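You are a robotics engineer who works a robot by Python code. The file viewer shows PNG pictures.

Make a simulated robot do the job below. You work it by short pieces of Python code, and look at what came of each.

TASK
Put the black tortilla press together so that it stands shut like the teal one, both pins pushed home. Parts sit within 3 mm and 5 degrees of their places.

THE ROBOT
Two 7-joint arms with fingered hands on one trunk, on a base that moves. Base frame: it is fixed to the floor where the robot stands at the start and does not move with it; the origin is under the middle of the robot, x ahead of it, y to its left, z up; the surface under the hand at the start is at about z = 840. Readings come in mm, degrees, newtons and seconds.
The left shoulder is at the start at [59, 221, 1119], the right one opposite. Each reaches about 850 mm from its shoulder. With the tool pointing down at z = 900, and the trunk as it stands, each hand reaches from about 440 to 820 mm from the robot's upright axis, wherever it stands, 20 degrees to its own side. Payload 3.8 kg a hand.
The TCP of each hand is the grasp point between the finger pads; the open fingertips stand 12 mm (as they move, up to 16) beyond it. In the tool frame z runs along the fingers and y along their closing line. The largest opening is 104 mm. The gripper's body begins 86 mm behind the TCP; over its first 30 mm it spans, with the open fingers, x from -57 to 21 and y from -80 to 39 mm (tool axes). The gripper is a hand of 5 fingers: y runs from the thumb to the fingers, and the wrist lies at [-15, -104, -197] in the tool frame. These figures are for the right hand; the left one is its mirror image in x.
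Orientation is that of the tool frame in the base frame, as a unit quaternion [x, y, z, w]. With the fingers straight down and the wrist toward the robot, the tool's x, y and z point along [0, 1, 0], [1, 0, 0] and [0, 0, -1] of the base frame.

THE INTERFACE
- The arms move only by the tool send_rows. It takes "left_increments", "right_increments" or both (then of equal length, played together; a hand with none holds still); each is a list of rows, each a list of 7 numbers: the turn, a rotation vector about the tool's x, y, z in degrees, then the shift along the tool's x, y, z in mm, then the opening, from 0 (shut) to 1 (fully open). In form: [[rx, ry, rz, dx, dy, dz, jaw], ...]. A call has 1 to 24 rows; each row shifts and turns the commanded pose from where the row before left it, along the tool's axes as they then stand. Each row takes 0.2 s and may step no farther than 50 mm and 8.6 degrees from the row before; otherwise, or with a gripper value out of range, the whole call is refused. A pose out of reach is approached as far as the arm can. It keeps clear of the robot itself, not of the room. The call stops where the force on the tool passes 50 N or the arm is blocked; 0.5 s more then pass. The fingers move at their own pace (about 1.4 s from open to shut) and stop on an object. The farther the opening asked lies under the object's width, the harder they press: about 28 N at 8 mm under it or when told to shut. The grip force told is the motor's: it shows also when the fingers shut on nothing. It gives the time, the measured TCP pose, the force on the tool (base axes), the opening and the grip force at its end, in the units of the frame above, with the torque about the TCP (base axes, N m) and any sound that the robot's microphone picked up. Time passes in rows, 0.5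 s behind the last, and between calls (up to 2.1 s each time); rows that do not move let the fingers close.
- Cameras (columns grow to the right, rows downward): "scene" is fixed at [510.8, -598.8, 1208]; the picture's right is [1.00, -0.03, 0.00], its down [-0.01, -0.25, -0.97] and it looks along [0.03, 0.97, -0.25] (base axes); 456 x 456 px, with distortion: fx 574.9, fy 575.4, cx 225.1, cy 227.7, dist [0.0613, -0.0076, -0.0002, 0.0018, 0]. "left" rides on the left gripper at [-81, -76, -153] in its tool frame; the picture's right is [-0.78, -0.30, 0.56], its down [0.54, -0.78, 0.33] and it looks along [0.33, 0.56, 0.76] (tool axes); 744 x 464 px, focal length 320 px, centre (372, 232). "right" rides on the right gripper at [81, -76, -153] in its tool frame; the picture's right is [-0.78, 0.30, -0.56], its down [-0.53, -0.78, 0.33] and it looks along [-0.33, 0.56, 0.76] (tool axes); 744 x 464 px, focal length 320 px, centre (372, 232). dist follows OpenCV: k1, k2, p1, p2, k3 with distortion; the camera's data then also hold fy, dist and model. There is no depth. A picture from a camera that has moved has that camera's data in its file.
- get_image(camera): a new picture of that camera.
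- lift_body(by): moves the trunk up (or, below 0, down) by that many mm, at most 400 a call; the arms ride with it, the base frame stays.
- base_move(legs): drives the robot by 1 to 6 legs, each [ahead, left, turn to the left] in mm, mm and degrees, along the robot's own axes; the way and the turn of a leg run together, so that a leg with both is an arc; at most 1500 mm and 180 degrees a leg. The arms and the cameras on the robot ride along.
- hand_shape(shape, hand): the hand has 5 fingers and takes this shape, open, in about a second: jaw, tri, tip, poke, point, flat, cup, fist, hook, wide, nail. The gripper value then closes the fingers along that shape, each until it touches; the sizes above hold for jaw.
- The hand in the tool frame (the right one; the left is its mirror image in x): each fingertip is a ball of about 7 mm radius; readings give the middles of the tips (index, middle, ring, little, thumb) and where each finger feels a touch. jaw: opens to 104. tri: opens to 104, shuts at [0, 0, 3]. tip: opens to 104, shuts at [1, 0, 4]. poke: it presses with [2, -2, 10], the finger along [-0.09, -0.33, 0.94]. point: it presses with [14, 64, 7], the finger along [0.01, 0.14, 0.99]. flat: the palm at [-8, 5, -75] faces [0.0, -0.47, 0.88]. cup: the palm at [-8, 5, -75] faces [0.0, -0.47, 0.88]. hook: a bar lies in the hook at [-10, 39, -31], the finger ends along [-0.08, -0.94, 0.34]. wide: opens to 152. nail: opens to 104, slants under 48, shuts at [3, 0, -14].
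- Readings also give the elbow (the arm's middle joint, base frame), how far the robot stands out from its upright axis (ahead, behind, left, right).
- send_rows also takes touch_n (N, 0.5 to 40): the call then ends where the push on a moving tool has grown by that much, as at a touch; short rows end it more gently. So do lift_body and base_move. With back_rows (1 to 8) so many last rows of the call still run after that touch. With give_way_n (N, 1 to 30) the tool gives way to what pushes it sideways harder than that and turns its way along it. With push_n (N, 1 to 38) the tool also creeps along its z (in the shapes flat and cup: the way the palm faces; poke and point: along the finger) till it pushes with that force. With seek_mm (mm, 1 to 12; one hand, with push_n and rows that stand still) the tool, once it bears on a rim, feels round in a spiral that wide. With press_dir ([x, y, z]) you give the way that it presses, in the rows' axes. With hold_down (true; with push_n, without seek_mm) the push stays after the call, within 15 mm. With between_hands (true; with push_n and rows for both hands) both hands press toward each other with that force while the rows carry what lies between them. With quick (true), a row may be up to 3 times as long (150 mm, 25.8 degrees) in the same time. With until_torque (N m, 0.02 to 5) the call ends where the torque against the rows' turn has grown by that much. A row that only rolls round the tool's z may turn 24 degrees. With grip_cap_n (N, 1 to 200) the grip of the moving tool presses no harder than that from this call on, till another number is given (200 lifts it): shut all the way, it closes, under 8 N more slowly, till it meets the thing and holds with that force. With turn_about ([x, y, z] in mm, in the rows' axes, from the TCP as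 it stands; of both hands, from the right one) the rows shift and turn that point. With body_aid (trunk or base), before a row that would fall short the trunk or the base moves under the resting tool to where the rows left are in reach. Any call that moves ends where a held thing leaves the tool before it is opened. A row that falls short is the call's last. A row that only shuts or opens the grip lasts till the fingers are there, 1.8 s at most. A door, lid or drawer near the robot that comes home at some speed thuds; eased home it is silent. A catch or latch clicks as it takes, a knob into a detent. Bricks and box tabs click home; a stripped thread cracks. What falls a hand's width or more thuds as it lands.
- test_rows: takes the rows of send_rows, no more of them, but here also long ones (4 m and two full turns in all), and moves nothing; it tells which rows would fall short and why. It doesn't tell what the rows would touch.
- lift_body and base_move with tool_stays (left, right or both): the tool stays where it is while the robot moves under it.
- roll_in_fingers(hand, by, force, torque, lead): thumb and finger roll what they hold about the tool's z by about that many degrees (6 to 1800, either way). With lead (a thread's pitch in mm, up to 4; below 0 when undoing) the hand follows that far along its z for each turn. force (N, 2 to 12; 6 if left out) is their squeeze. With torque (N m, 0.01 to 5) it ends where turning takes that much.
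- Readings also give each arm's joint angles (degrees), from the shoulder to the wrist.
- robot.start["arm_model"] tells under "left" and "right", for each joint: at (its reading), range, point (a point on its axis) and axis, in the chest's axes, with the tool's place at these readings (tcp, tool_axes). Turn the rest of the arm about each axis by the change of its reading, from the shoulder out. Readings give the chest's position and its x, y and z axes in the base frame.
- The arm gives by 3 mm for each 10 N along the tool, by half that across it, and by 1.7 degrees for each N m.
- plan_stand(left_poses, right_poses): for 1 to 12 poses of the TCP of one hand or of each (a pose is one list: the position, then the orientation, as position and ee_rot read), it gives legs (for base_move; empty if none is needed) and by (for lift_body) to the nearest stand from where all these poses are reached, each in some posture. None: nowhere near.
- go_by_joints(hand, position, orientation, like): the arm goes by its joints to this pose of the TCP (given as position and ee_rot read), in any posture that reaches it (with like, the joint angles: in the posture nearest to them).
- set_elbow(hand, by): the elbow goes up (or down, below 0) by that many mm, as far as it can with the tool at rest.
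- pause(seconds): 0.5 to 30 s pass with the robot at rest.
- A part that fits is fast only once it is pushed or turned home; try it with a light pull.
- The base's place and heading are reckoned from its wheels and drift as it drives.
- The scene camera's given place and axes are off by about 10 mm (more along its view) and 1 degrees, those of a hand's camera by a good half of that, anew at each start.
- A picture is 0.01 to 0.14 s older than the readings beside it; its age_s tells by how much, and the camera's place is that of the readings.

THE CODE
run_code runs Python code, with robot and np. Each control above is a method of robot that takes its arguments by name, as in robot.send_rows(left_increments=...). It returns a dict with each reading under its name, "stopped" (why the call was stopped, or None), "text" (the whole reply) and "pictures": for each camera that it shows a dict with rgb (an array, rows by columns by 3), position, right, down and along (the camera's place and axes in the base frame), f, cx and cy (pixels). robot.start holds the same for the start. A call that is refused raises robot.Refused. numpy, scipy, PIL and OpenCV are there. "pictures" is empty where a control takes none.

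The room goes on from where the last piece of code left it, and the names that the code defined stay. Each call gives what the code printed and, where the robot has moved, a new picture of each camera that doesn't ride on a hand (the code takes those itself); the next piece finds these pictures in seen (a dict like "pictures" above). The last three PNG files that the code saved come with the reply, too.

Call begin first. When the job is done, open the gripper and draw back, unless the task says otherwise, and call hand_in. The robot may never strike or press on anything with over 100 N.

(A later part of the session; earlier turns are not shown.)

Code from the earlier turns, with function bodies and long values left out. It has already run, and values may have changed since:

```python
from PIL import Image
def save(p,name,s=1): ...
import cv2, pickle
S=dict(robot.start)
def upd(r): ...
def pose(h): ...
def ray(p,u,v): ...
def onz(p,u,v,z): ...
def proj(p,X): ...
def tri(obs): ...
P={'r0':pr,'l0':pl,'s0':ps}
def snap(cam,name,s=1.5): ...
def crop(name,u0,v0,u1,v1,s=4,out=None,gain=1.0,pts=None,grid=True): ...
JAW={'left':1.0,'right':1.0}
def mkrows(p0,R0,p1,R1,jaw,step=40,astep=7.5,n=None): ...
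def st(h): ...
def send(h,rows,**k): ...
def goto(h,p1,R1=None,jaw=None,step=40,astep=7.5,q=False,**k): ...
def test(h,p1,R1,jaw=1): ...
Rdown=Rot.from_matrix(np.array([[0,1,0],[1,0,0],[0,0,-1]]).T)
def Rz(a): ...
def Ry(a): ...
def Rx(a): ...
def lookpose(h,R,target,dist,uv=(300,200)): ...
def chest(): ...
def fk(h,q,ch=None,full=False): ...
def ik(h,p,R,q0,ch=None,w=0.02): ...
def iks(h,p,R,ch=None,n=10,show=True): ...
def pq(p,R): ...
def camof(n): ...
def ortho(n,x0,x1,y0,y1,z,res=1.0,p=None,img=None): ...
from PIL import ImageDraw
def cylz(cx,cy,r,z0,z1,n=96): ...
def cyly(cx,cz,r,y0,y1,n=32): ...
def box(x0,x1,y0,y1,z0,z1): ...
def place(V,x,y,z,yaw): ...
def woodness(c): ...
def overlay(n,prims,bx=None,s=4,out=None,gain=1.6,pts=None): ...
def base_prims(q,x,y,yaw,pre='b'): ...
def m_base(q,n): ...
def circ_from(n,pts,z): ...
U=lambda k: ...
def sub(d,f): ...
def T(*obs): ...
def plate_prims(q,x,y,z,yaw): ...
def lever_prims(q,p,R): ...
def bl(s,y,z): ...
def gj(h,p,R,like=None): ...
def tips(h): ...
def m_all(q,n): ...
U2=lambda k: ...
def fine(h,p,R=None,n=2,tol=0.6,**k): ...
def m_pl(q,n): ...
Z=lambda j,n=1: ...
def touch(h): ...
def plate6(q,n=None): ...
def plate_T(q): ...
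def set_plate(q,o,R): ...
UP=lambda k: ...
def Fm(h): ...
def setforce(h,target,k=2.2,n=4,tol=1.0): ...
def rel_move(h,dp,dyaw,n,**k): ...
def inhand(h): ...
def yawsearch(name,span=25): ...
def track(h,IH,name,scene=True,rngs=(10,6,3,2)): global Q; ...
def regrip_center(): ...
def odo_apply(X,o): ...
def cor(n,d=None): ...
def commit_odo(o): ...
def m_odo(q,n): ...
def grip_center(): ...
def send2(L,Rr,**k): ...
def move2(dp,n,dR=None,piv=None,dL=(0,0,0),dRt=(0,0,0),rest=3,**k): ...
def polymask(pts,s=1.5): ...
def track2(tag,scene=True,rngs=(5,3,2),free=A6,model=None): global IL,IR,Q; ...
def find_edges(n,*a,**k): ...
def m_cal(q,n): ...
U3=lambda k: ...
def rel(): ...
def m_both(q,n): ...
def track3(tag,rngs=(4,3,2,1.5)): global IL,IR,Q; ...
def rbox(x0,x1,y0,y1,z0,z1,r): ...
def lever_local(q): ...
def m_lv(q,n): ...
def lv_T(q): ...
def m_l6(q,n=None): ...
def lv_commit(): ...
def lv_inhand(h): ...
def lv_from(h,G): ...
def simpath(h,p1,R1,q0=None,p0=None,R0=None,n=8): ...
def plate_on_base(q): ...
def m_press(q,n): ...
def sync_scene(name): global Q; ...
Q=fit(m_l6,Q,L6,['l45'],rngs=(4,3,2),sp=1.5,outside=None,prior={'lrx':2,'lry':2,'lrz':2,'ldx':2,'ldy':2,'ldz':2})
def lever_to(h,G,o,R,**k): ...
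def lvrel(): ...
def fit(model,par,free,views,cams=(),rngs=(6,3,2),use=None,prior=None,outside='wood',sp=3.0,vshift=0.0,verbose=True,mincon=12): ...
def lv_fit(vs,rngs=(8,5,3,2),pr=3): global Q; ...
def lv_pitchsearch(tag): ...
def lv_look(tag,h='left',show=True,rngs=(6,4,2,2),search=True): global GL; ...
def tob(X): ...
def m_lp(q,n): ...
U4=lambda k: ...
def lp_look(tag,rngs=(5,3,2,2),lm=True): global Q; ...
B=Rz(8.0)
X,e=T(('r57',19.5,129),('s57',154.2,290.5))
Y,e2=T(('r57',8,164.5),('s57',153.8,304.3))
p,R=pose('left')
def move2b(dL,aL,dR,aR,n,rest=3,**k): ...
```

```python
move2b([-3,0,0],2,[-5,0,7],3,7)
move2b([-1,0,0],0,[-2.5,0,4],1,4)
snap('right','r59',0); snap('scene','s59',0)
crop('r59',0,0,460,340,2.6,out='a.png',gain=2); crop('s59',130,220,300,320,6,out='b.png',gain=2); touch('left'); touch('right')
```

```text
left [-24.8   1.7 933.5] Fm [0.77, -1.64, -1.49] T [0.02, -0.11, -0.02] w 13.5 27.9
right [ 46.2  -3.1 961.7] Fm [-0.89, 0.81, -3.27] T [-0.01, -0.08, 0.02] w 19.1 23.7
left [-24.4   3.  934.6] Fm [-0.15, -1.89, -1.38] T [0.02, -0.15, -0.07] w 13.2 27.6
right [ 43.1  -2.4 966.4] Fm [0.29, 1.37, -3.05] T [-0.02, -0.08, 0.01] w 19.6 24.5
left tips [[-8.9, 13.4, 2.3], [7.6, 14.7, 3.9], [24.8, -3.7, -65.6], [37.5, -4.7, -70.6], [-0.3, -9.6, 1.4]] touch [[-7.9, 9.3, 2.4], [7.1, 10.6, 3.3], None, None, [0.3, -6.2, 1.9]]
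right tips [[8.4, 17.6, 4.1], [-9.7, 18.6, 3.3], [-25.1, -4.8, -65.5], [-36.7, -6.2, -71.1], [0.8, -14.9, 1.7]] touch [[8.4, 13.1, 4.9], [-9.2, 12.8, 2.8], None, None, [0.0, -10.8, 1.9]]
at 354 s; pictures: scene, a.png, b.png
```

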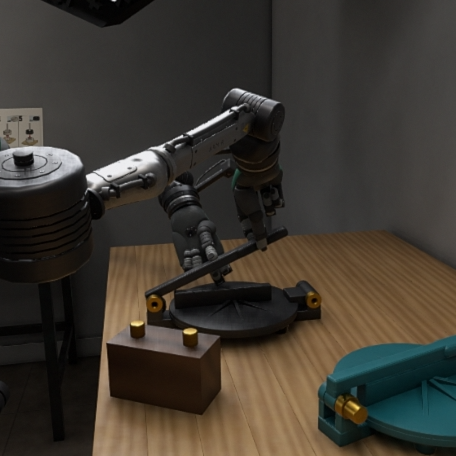

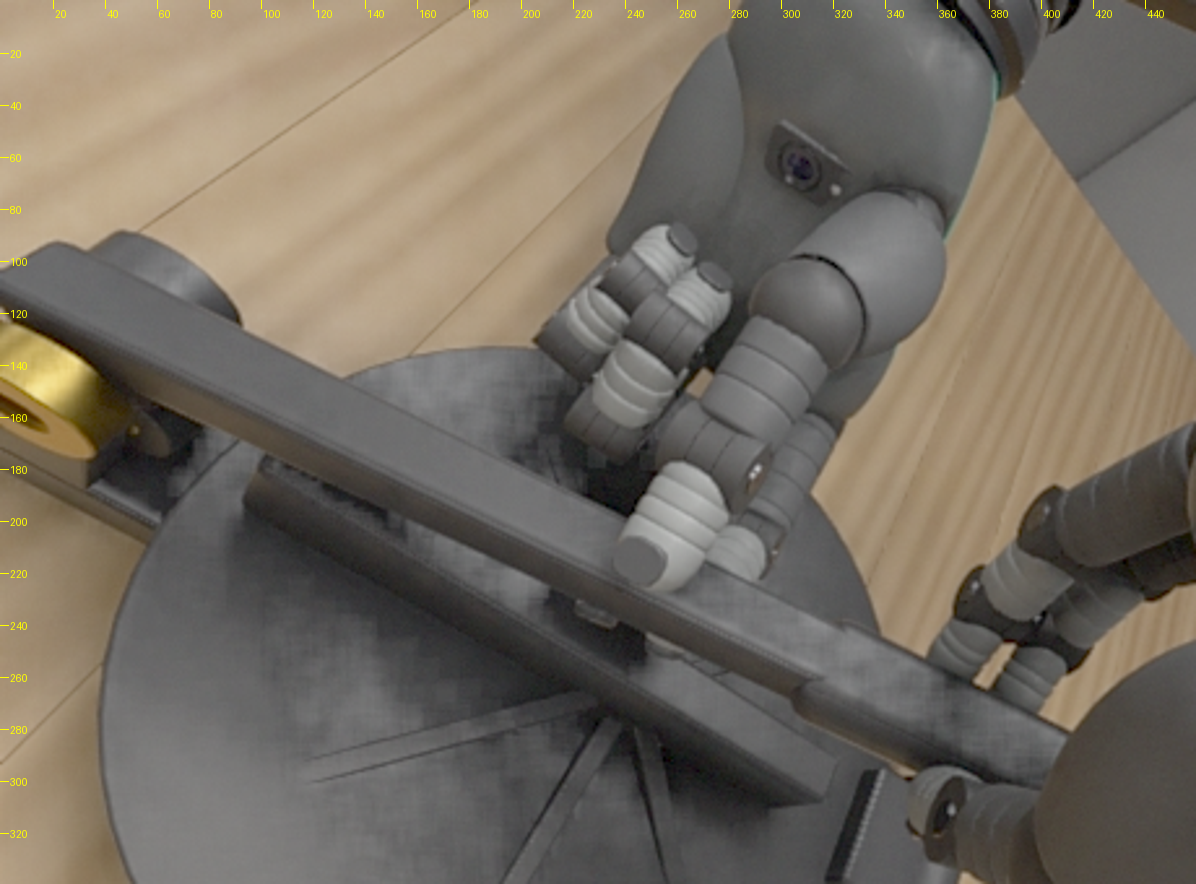

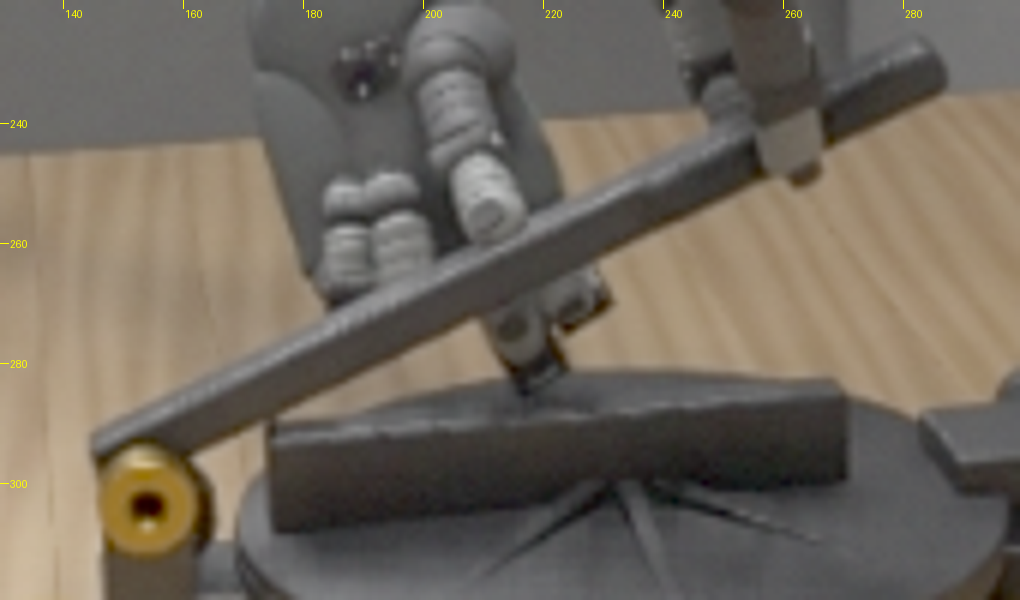

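```python
move2b([-1,0,-1.5],0,[-1,0,0],0,2)
send('left',Z(.09)+Z(.13)+Z(.17)+Z(.22,3)); st('left'); touch('left'); print(Fm('right'))
snap('scene','s60',0); crop('s60',130,220,300,320,6,out='b.png',gain=2)
```

```text
left [-27.1   3.  932. ] Fm [1.19, -0.73, -0.17] T [0.02, -0.18, -0.03] w 13.2 27.5
right [ 42.7  -2.5 965.3] Fm [-0.98, 0.54, -4.38] T [-0.06, -0.09, 0.01] w 19.7 24.3
left pos [499.4 251.6 932.3] F [-0.2, 1.4, 2.3] T [0.01, -0.05, 0.04] w 24.6 gf 0.1 stopped None t 357.1
left tips [[-8.4, 16.7, 2.6], [7.1, 17.3, 2.5], [25.1, -5.3, -64.2], [36.8, -5.3, -69.5], [-1.4, -17.7, 2.2]] touch [None, [8.8, 39.1, -3.6], None, None, None]
[-0.2 -0.4 -3. ]
at 358 s; pictures: scene, b.png
```

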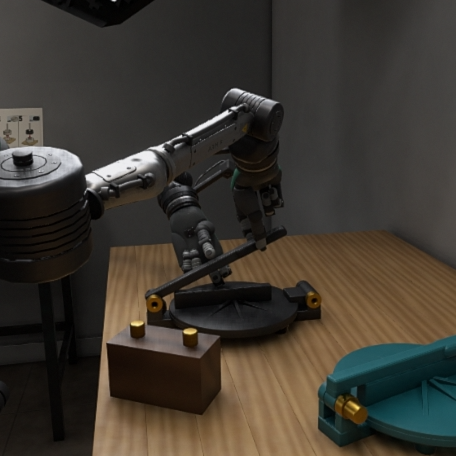

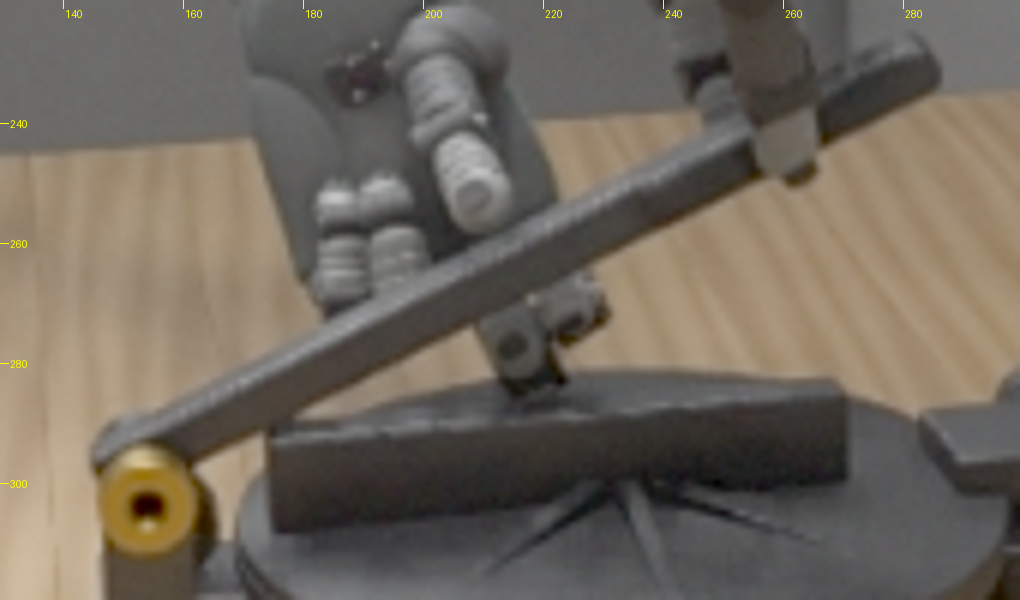

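```python
p,R=pose('left'); goto('left',p+B.apply([0,30,1.0]),step=4,touch_n=4)
p,R=pose('left'); goto('left',p+B.apply([-20,110,50]),step=15)
print(Fm('right'))
piv=np.array([-90.5,0,894.5]); 
def arc_right(da,dtool,n):
    p,R=pose('right'); v=tob(p)-piv; rows=[]; Rc=R; pc=p
    for i in range(1,n+1):
        v1=Ry(da*i/n).apply(v); p1=p+B.apply(v1-v); R1=B*Ry(dtool*i/n)*B.inv()*R
        rows+=mkrows(pc,Rc,p1,R1,JAW['right'],n=1); pc,Rc=p1,R1
    r=send('right',rows,touch_n=4); print(tob(pose('right')[0]),r['stopped'],S['right_contact_force'],S['right_width'])
arc_right(12,8,12); touch('right')
arc_right(9,6,10); touch('right')
snap('right','r61',0); snap('scene','s61',0)
crop('r61',0,0,460,340,2.6,out='a.png',gain=2); crop('s61',130,240,300,330,6,out='b.png',gain=2)
```

```text
left pos [495.6 283.2 933.5] F [-0.4, -0.3, 0.1] T [-0.01, -0.03, 0.0] w 23.4 gf 0.1 stopped None t 359.8
   err [ 0.6  1.3 -0.7] ang 0.1
left pos [461.9 389.1 983.9] F [0.2, 0.2, -0.3] T [0.02, -0.03, 0.01] w 23.4 gf 0.0 stopped None t 362.2
   err [ 1.4 -0.2  0.4] ang 0.2
[-0.6  0.1 -3.2]
[ 54.5  -2.  936.4] None [1.1, 0.1, -1.8] 18.7
right tips [[8.0, 17.3, 3.9], [-8.6, 18.4, 4.1], [-25.1, -4.8, -65.5], [-36.7, -6.2, -71.1], [0.5, -15.8, 3.2]] touch [[7.9, 13.0, 4.4], [-8.7, 13.4, 4.4], None, None, [-0.7, -11.1, 2.9]]
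[ 60.6  -2.9 915.2] None [-0.1, 0.1, -1.9] 18.7
right tips [[8.0, 17.3, 3.9], [-8.6, 18.4, 4.1], [-25.1, -4.8, -65.5], [-36.7, -6.2, -71.1], [0.5, -15.8, 3.2]] touch [[8.0, 13.5, 4.3], [-9.5, 12.9, 3.6], None, None, [-0.1, -11.3, 3.0]]
at 368 s; pictures: scene, a.png, b.png
```

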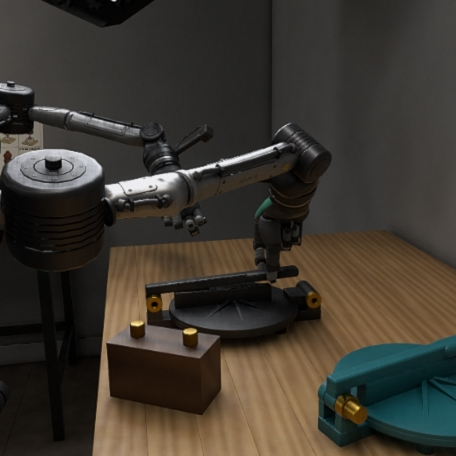

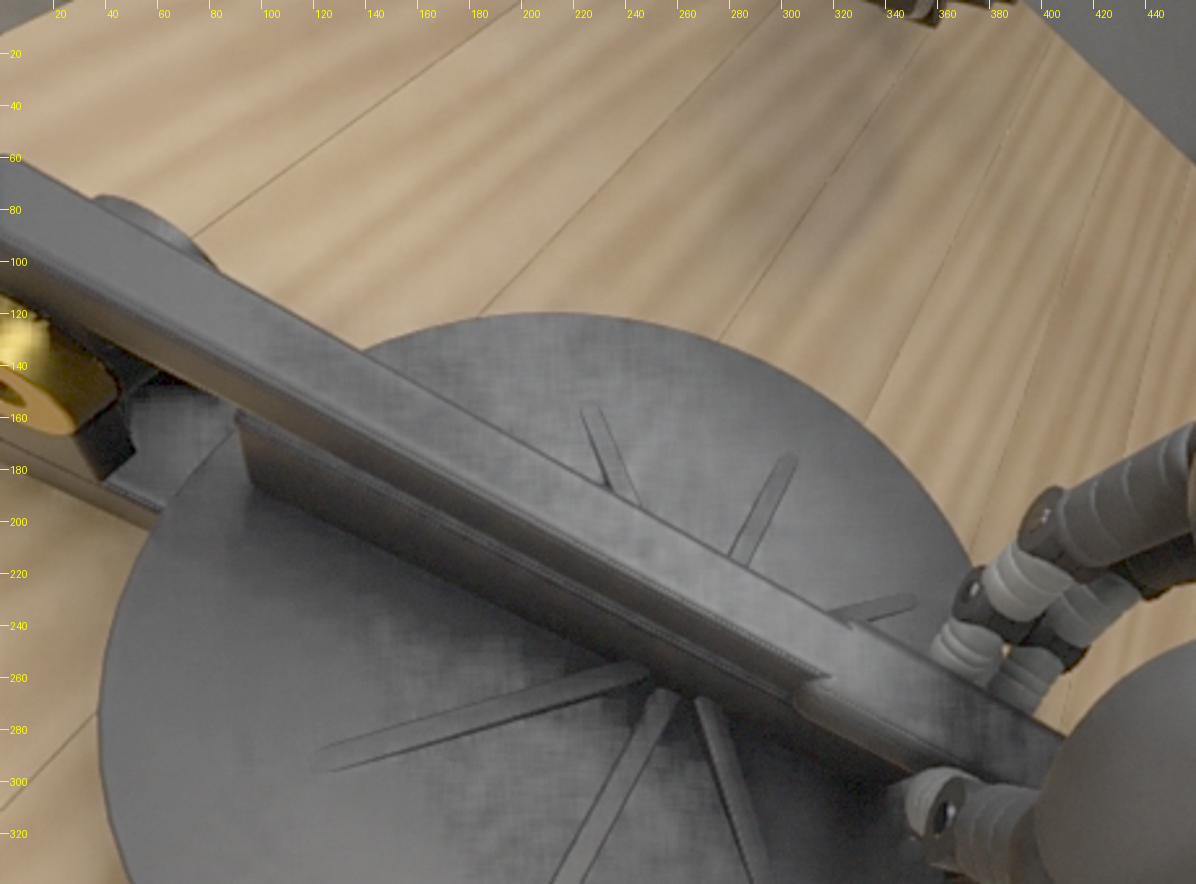

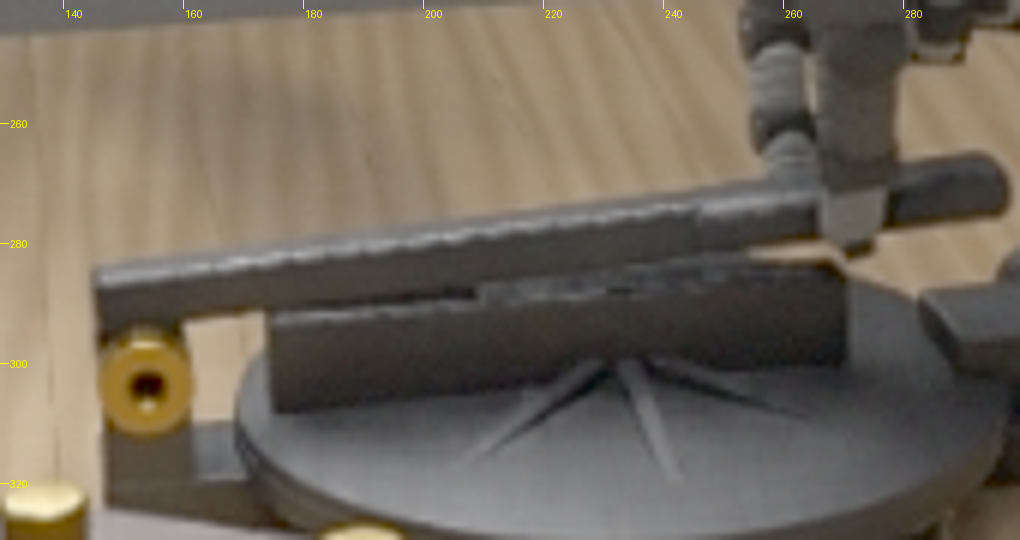

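```python
RLv=Rz(8)*Rdown
q=simpath('left',[470,420,1010],RLv,n=5)
goto('left',[480,420,1010],RLv,step=25,astep=6); print(S['left_joint angles'])
goto('left',bl(-70,84,965),RLv,step=20,touch_n=4); print(S['left_joint angles'])
snap('left','l62'); crop('l62',430,150,720,440,3.5,out='a.png',gain=2)
```

```text
[ -6.  95.  17. 113. 125. -58.  84.] e 0.0 m 31 [  94.  669. 1139.]
   [-12. 102.  26. 114. 116. -61.  78.] e 0.0 m 30 [ 109.  662. 1171.]
   [-11. 107.  28. 117. 106. -63.  72.] e 0.0 m 27 [ 117.  654. 1198.]
   [ -9. 111.  30. 122.  94. -64.  68.] e 0.0 m 22 [ 121.  646. 1217.]
   [ -8. 113.  30. 129.  80. -65.  64.] e 0.0 m 15 [ 122.  642. 1227.]
left pos [ 480.   418.4 1009. ] F [0.3, 0.2, -1.6] T [-0.01, 0.03, 0.01] w 23.4 gf 0.0 stopped None t 372.1
   err [ 0.  -1.6 -1. ] ang 0.4
[64.7, 66.0, -33.4, 126.6, 60.4, -96.5, 53.1]
left pos [444.8 325.9 965.7] F [-0.4, -0.1, -0.6] T [0.0, 0.01, 0.02] w 23.4 gf 0.1 stopped None t 376.8
   err [-1.   0.5  0.7] ang 0.4
[64.9, 53.0, -43.7, 135.3, 48.8, -105.5, 67.0]
at 377 s; pictures: scene, l62.png, a.png
```

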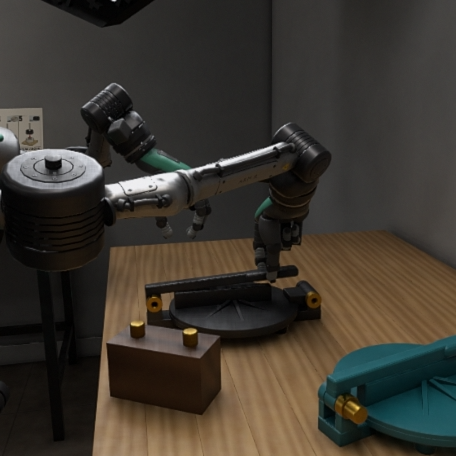

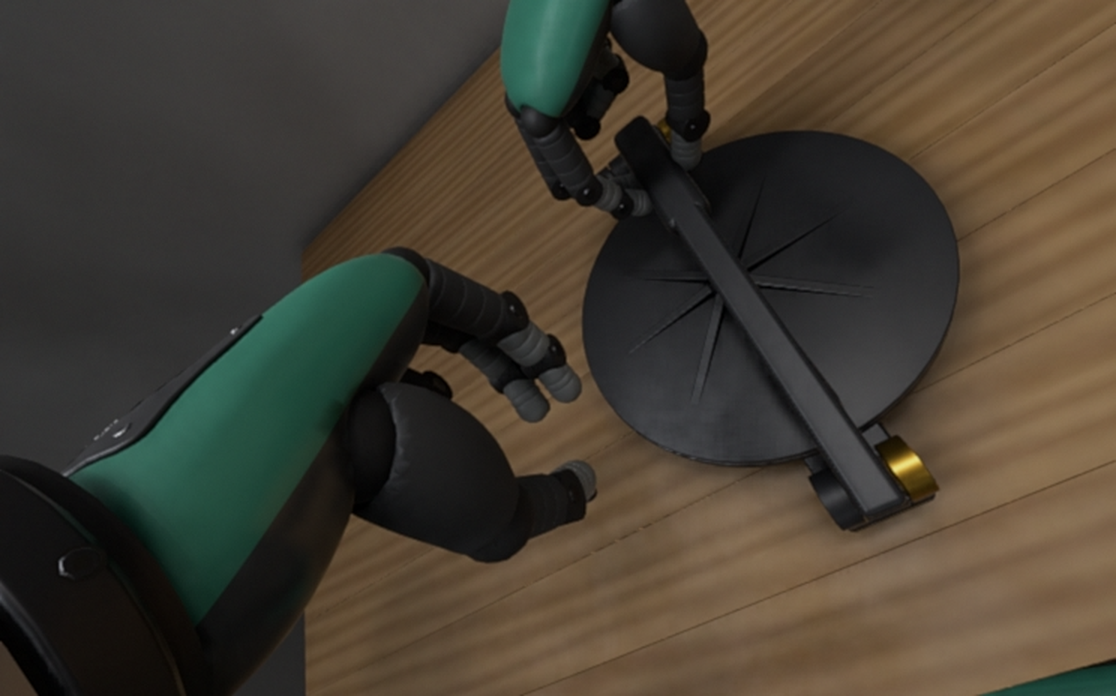

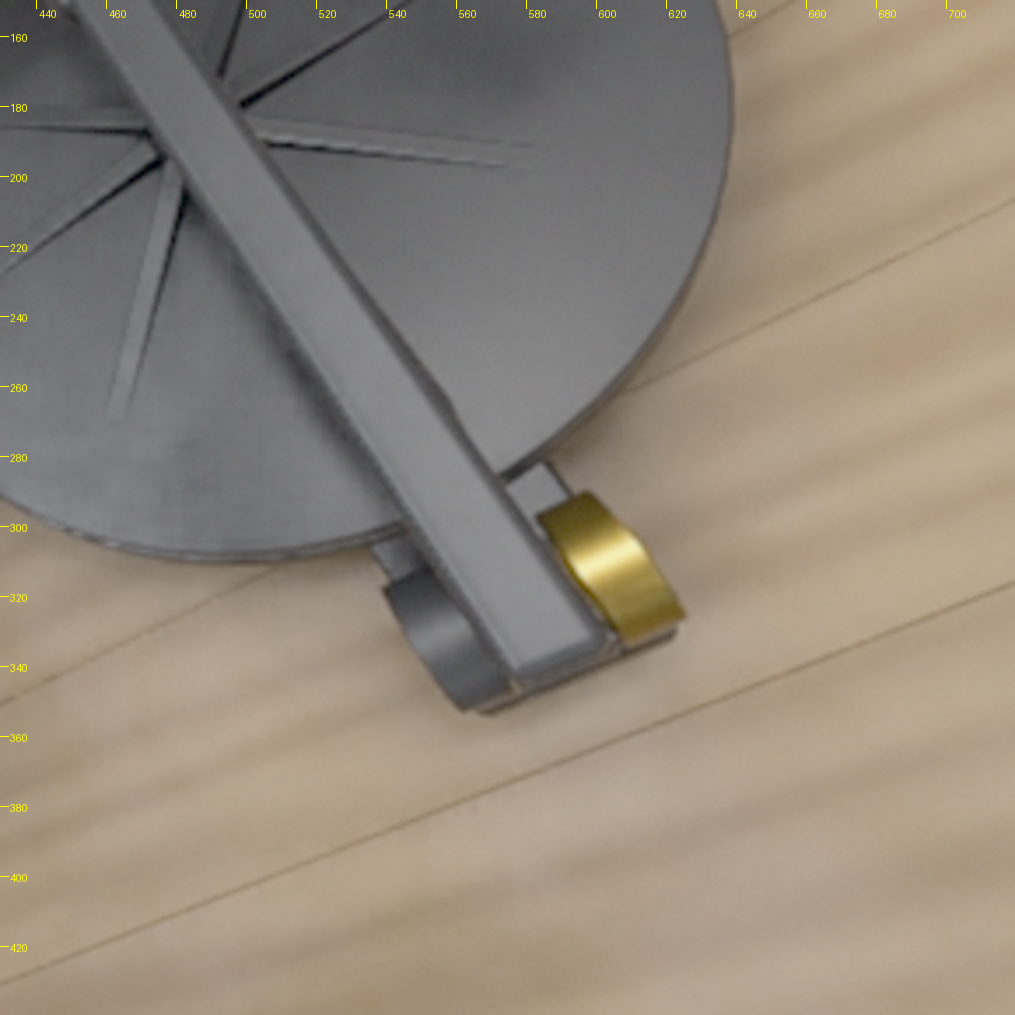

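```python
arc_right(4.6,2,10); print(Fm('right'))
snap('left','l63',0); snap('scene','s63',0)
crop('l63',520,270,650,370,8,out='a.png',gain=2); crop('s63',130,270,300,330,6,out='b.png',gain=2); crop('l63',380,60,560,240,5,out='c.png',gain=2)
```

```text
[ 61.   -2.6 905. ] stopped in row 10 (right hand): the force on the tool changed by as much as was asked; the commanded pose now lies on the row's line, as far along as the tool got [-0.3, -0.8, -1.2] 18.3
[-0.5 -0.3 -0.6]
at 380 s; pictures: scene, a.png, b.png, c.png
```

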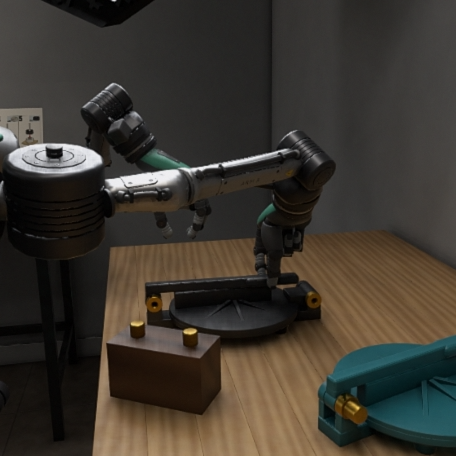

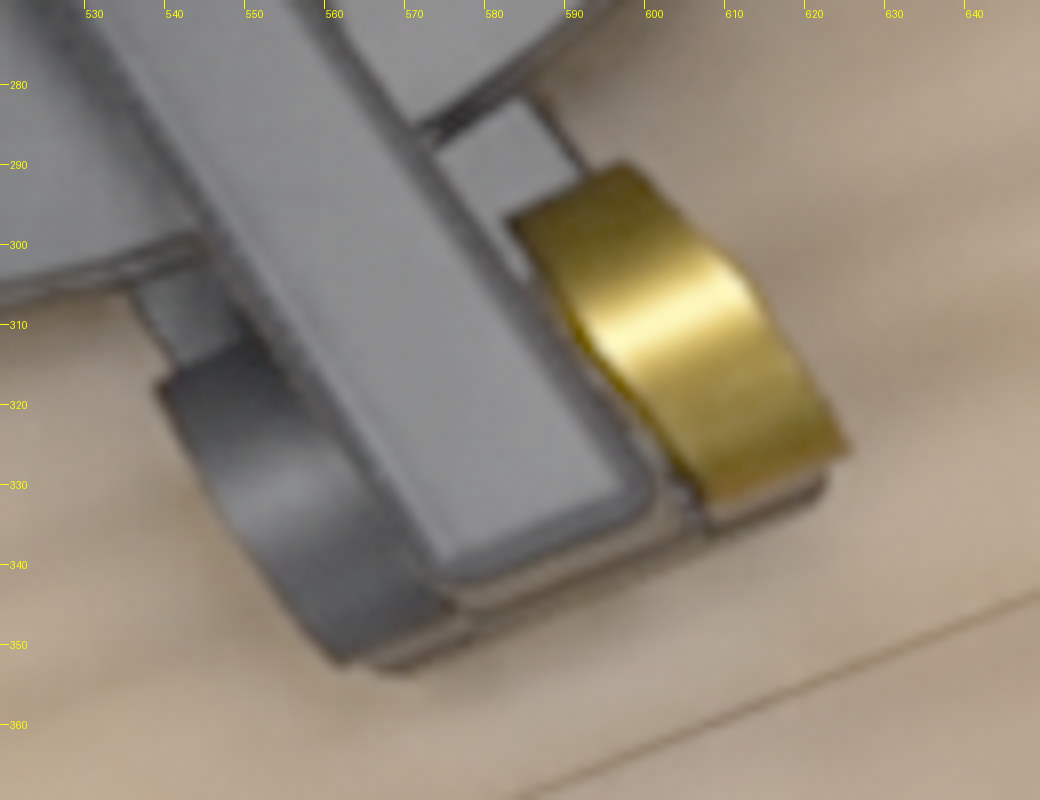

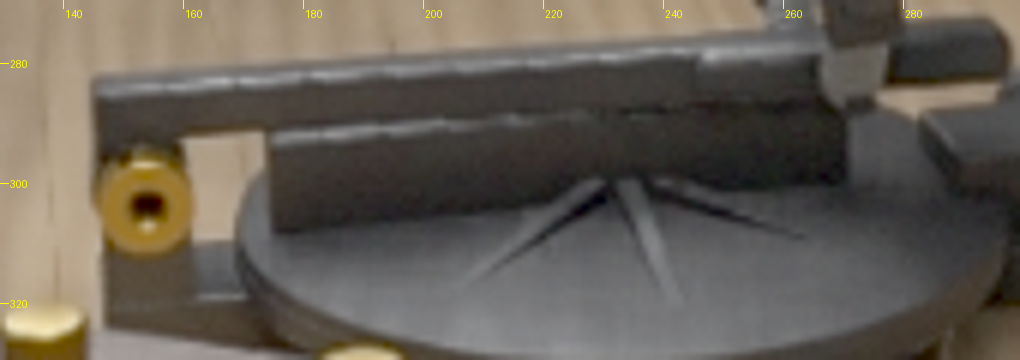

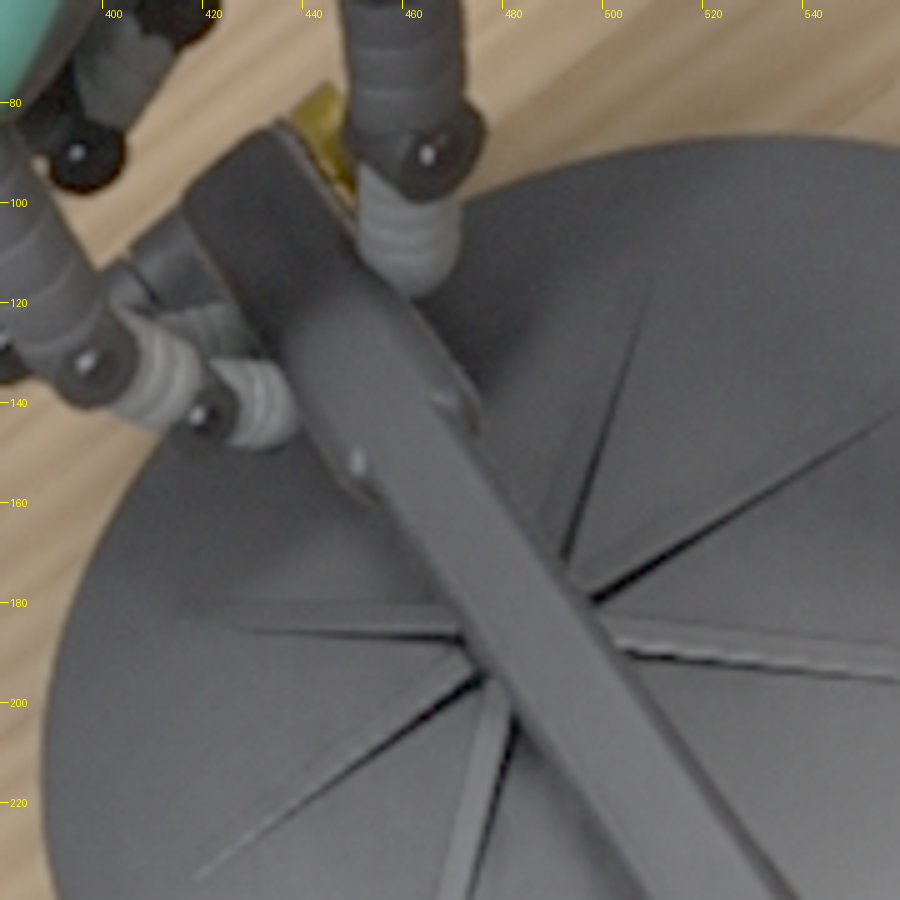

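```python
def rectify(n,s0,s1,y0,y1,z,res=0.06,gain=2):
    ss=np.arange(s1,s0,-res); ys=np.arange(y1,y0,-res); Y,Sg=np.meshgrid(ys,ss)
    W=place(np.c_[Sg.ravel(),Y.ravel(),np.full(Y.size,z)],Q['bx'],Q['by'],0,Q['byaw']); uv=proj(cor(n),W).astype(np.float32)
    a=cv2.remap(P[n]['rgb'],uv[:,0].reshape(Y.shape),uv[:,1].reshape(Y.shape),cv2.INTER_CUBIC); a=(255*(a/255.)**(1/gain)).astype(np.uint8)
    im=Image.fromarray(a); d=ImageDraw.Draw(im)
    for s in range(int(np.ceil(s0)),int(s1)+1):
        yy=(s1-s)/res; d.line([0,yy,12 if s%5 else 25,yy],fill=(255,255,0)); d.line([im.width-12,yy,im.width,yy],fill=(255,255,0))
        if s%5==0:d.text((28,yy-5),str(s),fill=(255,255,0))
    for y in range(int(np.ceil(y0)),int(y1)+1):
        xx=(y1-y)/res; d.line([xx,0,xx,8 if y%5 else 20],fill=(255,255,0))
        if y%5==0:d.text((xx-5,22),str(y),fill=(255,255,0))
    return im
rectify('l63',-145,-100,-30,30,882).save('a.png')
crop('s63',135,275,180,325,20,out='b.png',gain=2)
```

```text
at 380 s; pictures: a.png, b.png
```

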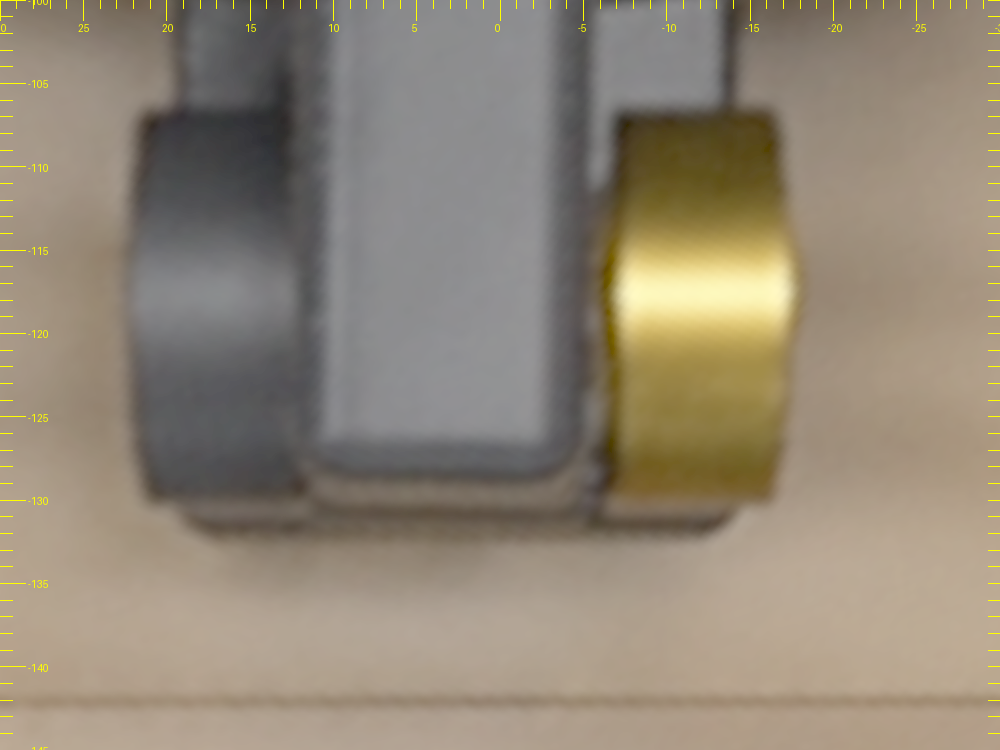

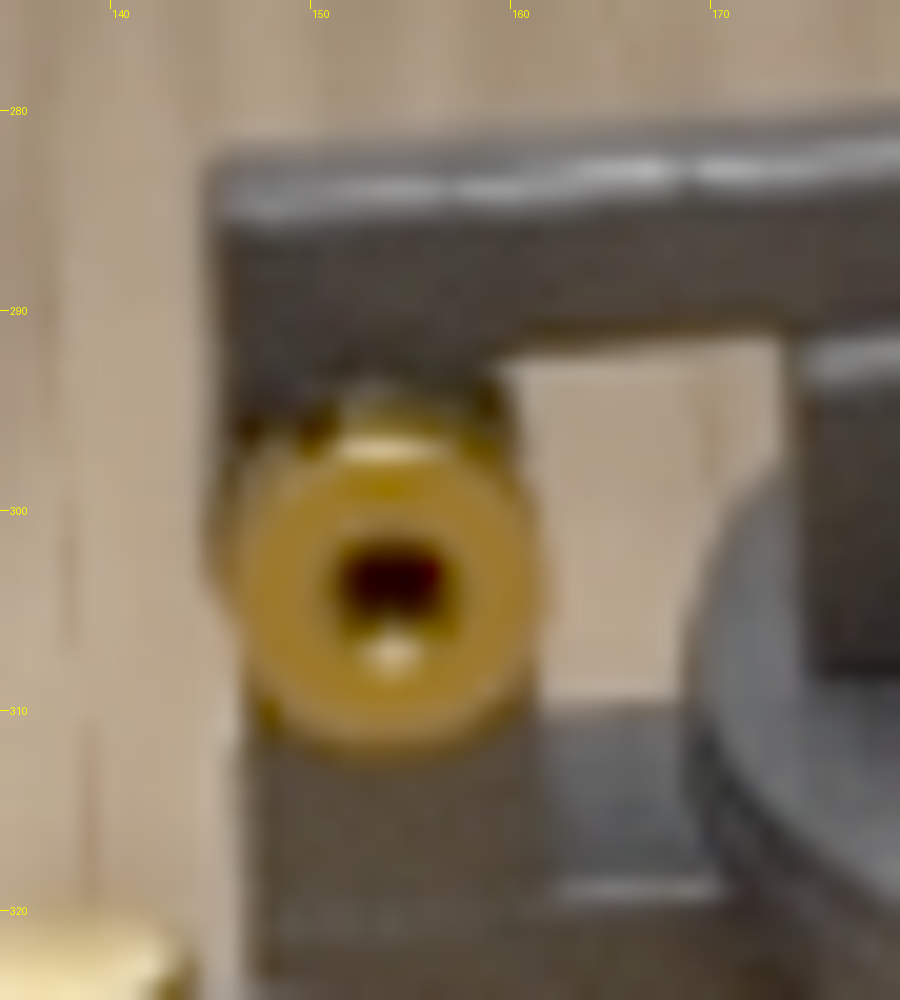

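```python
def nudge(h,d,n=2,rest=2,**k):
    p,R=pose(h); r=send(h,mkrows(p,R,p+np.array(d,float),R,JAW[h],n=n)+Z(JAW[h],rest),**k); print(tob(pose(h)[0]),S.get(h+'_mean force'),r['stopped']); return r
nudge('right',B.apply([1.1,0,0]))
snap('left','l64',0); snap('scene','s64',0)
rectify('l64',-145,-100,-30,30,882).save('a.png'); crop('s64',135,275,180,325,16,out='b.png',gain=2)
```

```text
[ 63.5  -2.  904.7] [-0.62, 0.11, -1.61] None
at 381 s; pictures: scene, a.png, b.png
```

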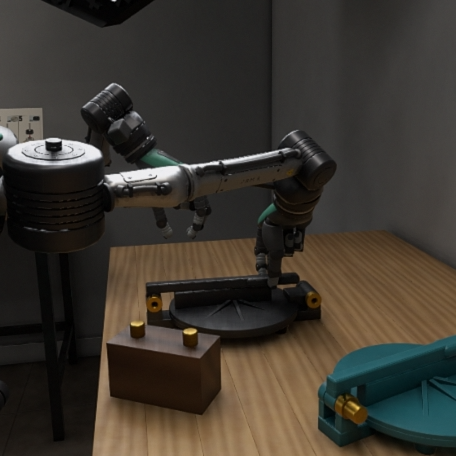

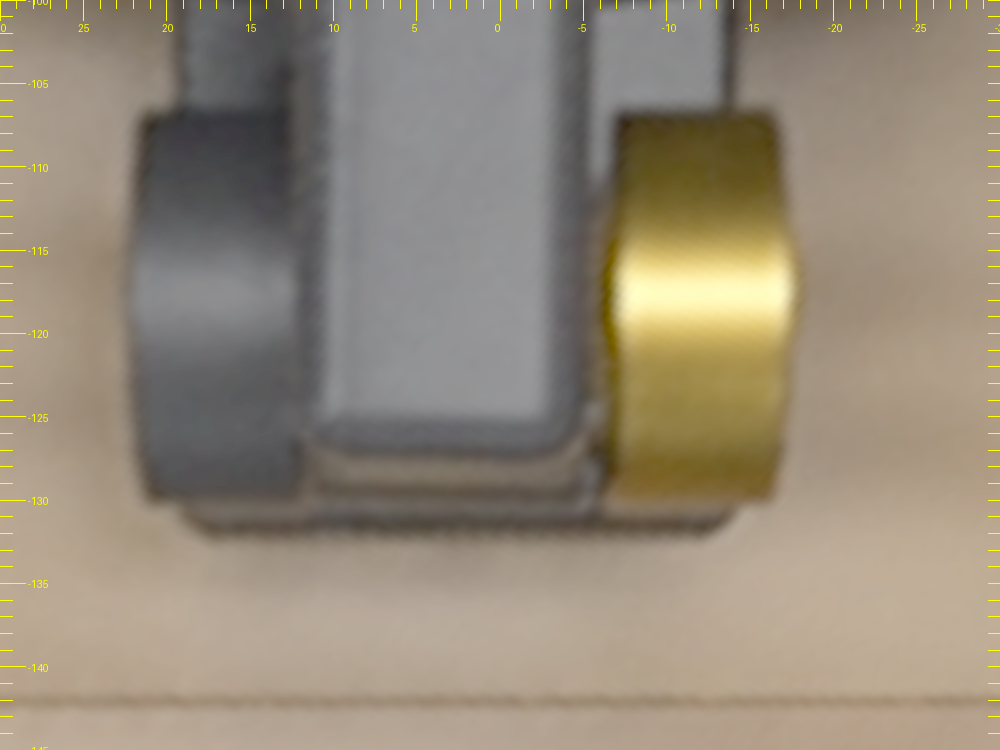

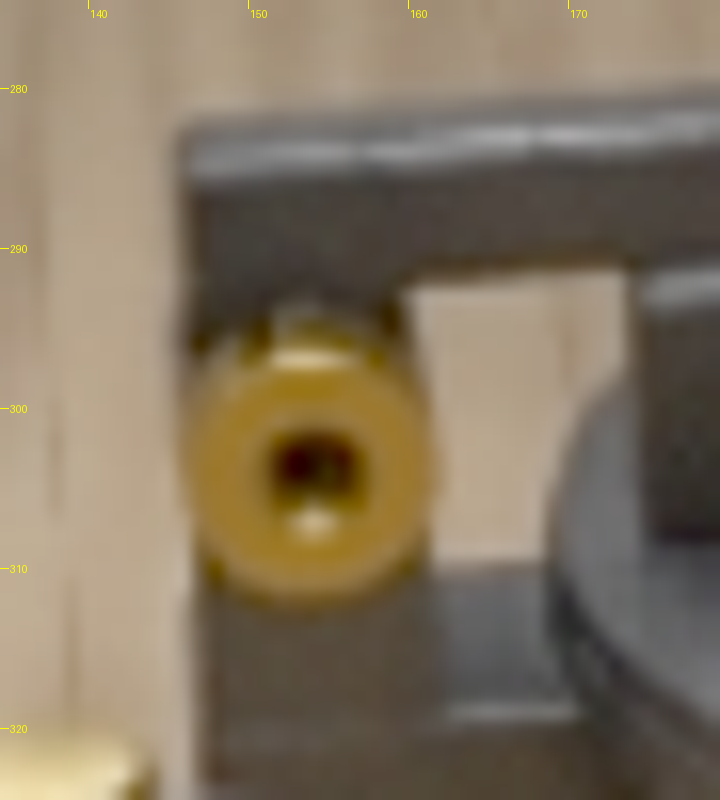

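```python
nudge('right',[0,0,-0.7],n=1)
send('right',Z(.16)+Z(.2)+Z(.24)+Z(.3)+Z(.42,3)); st('right'); assert S['right_width']>35
p,R=pose('right'); goto('right',p+[0,0,60],step=8)
snap('left','l65',0); snap('scene','s65',0); snap('right','r65',0)
rectify('l65',-145,-100,-30,30,882).save('a.png'); rectify('l65',-140,150,-60,60,905,res=0.28).save('b.png'); crop('s65',130,270,330,345,6,out='c.png',gain=2)
```

```text
[ 63.5  -2.  904.5] [-0.66, -0.5, 0.07] None
right pos [589.  257.9 902.8] F [-0.4, 0.7, -0.9] T [-0.03, 0.03, -0.02] w 43.7 gf 0.1 stopped None t 384.4
right pos [588.7 257.6 962.5] F [-0.5, -0.4, 0.2] T [0.02, 0.04, 0.01] w 43.7 gf 0.0 stopped None t 386.4
   err [-0.3 -0.3 -0.3] ang 0.6
at 386 s; pictures: scene, a.png, b.png, c.png
```

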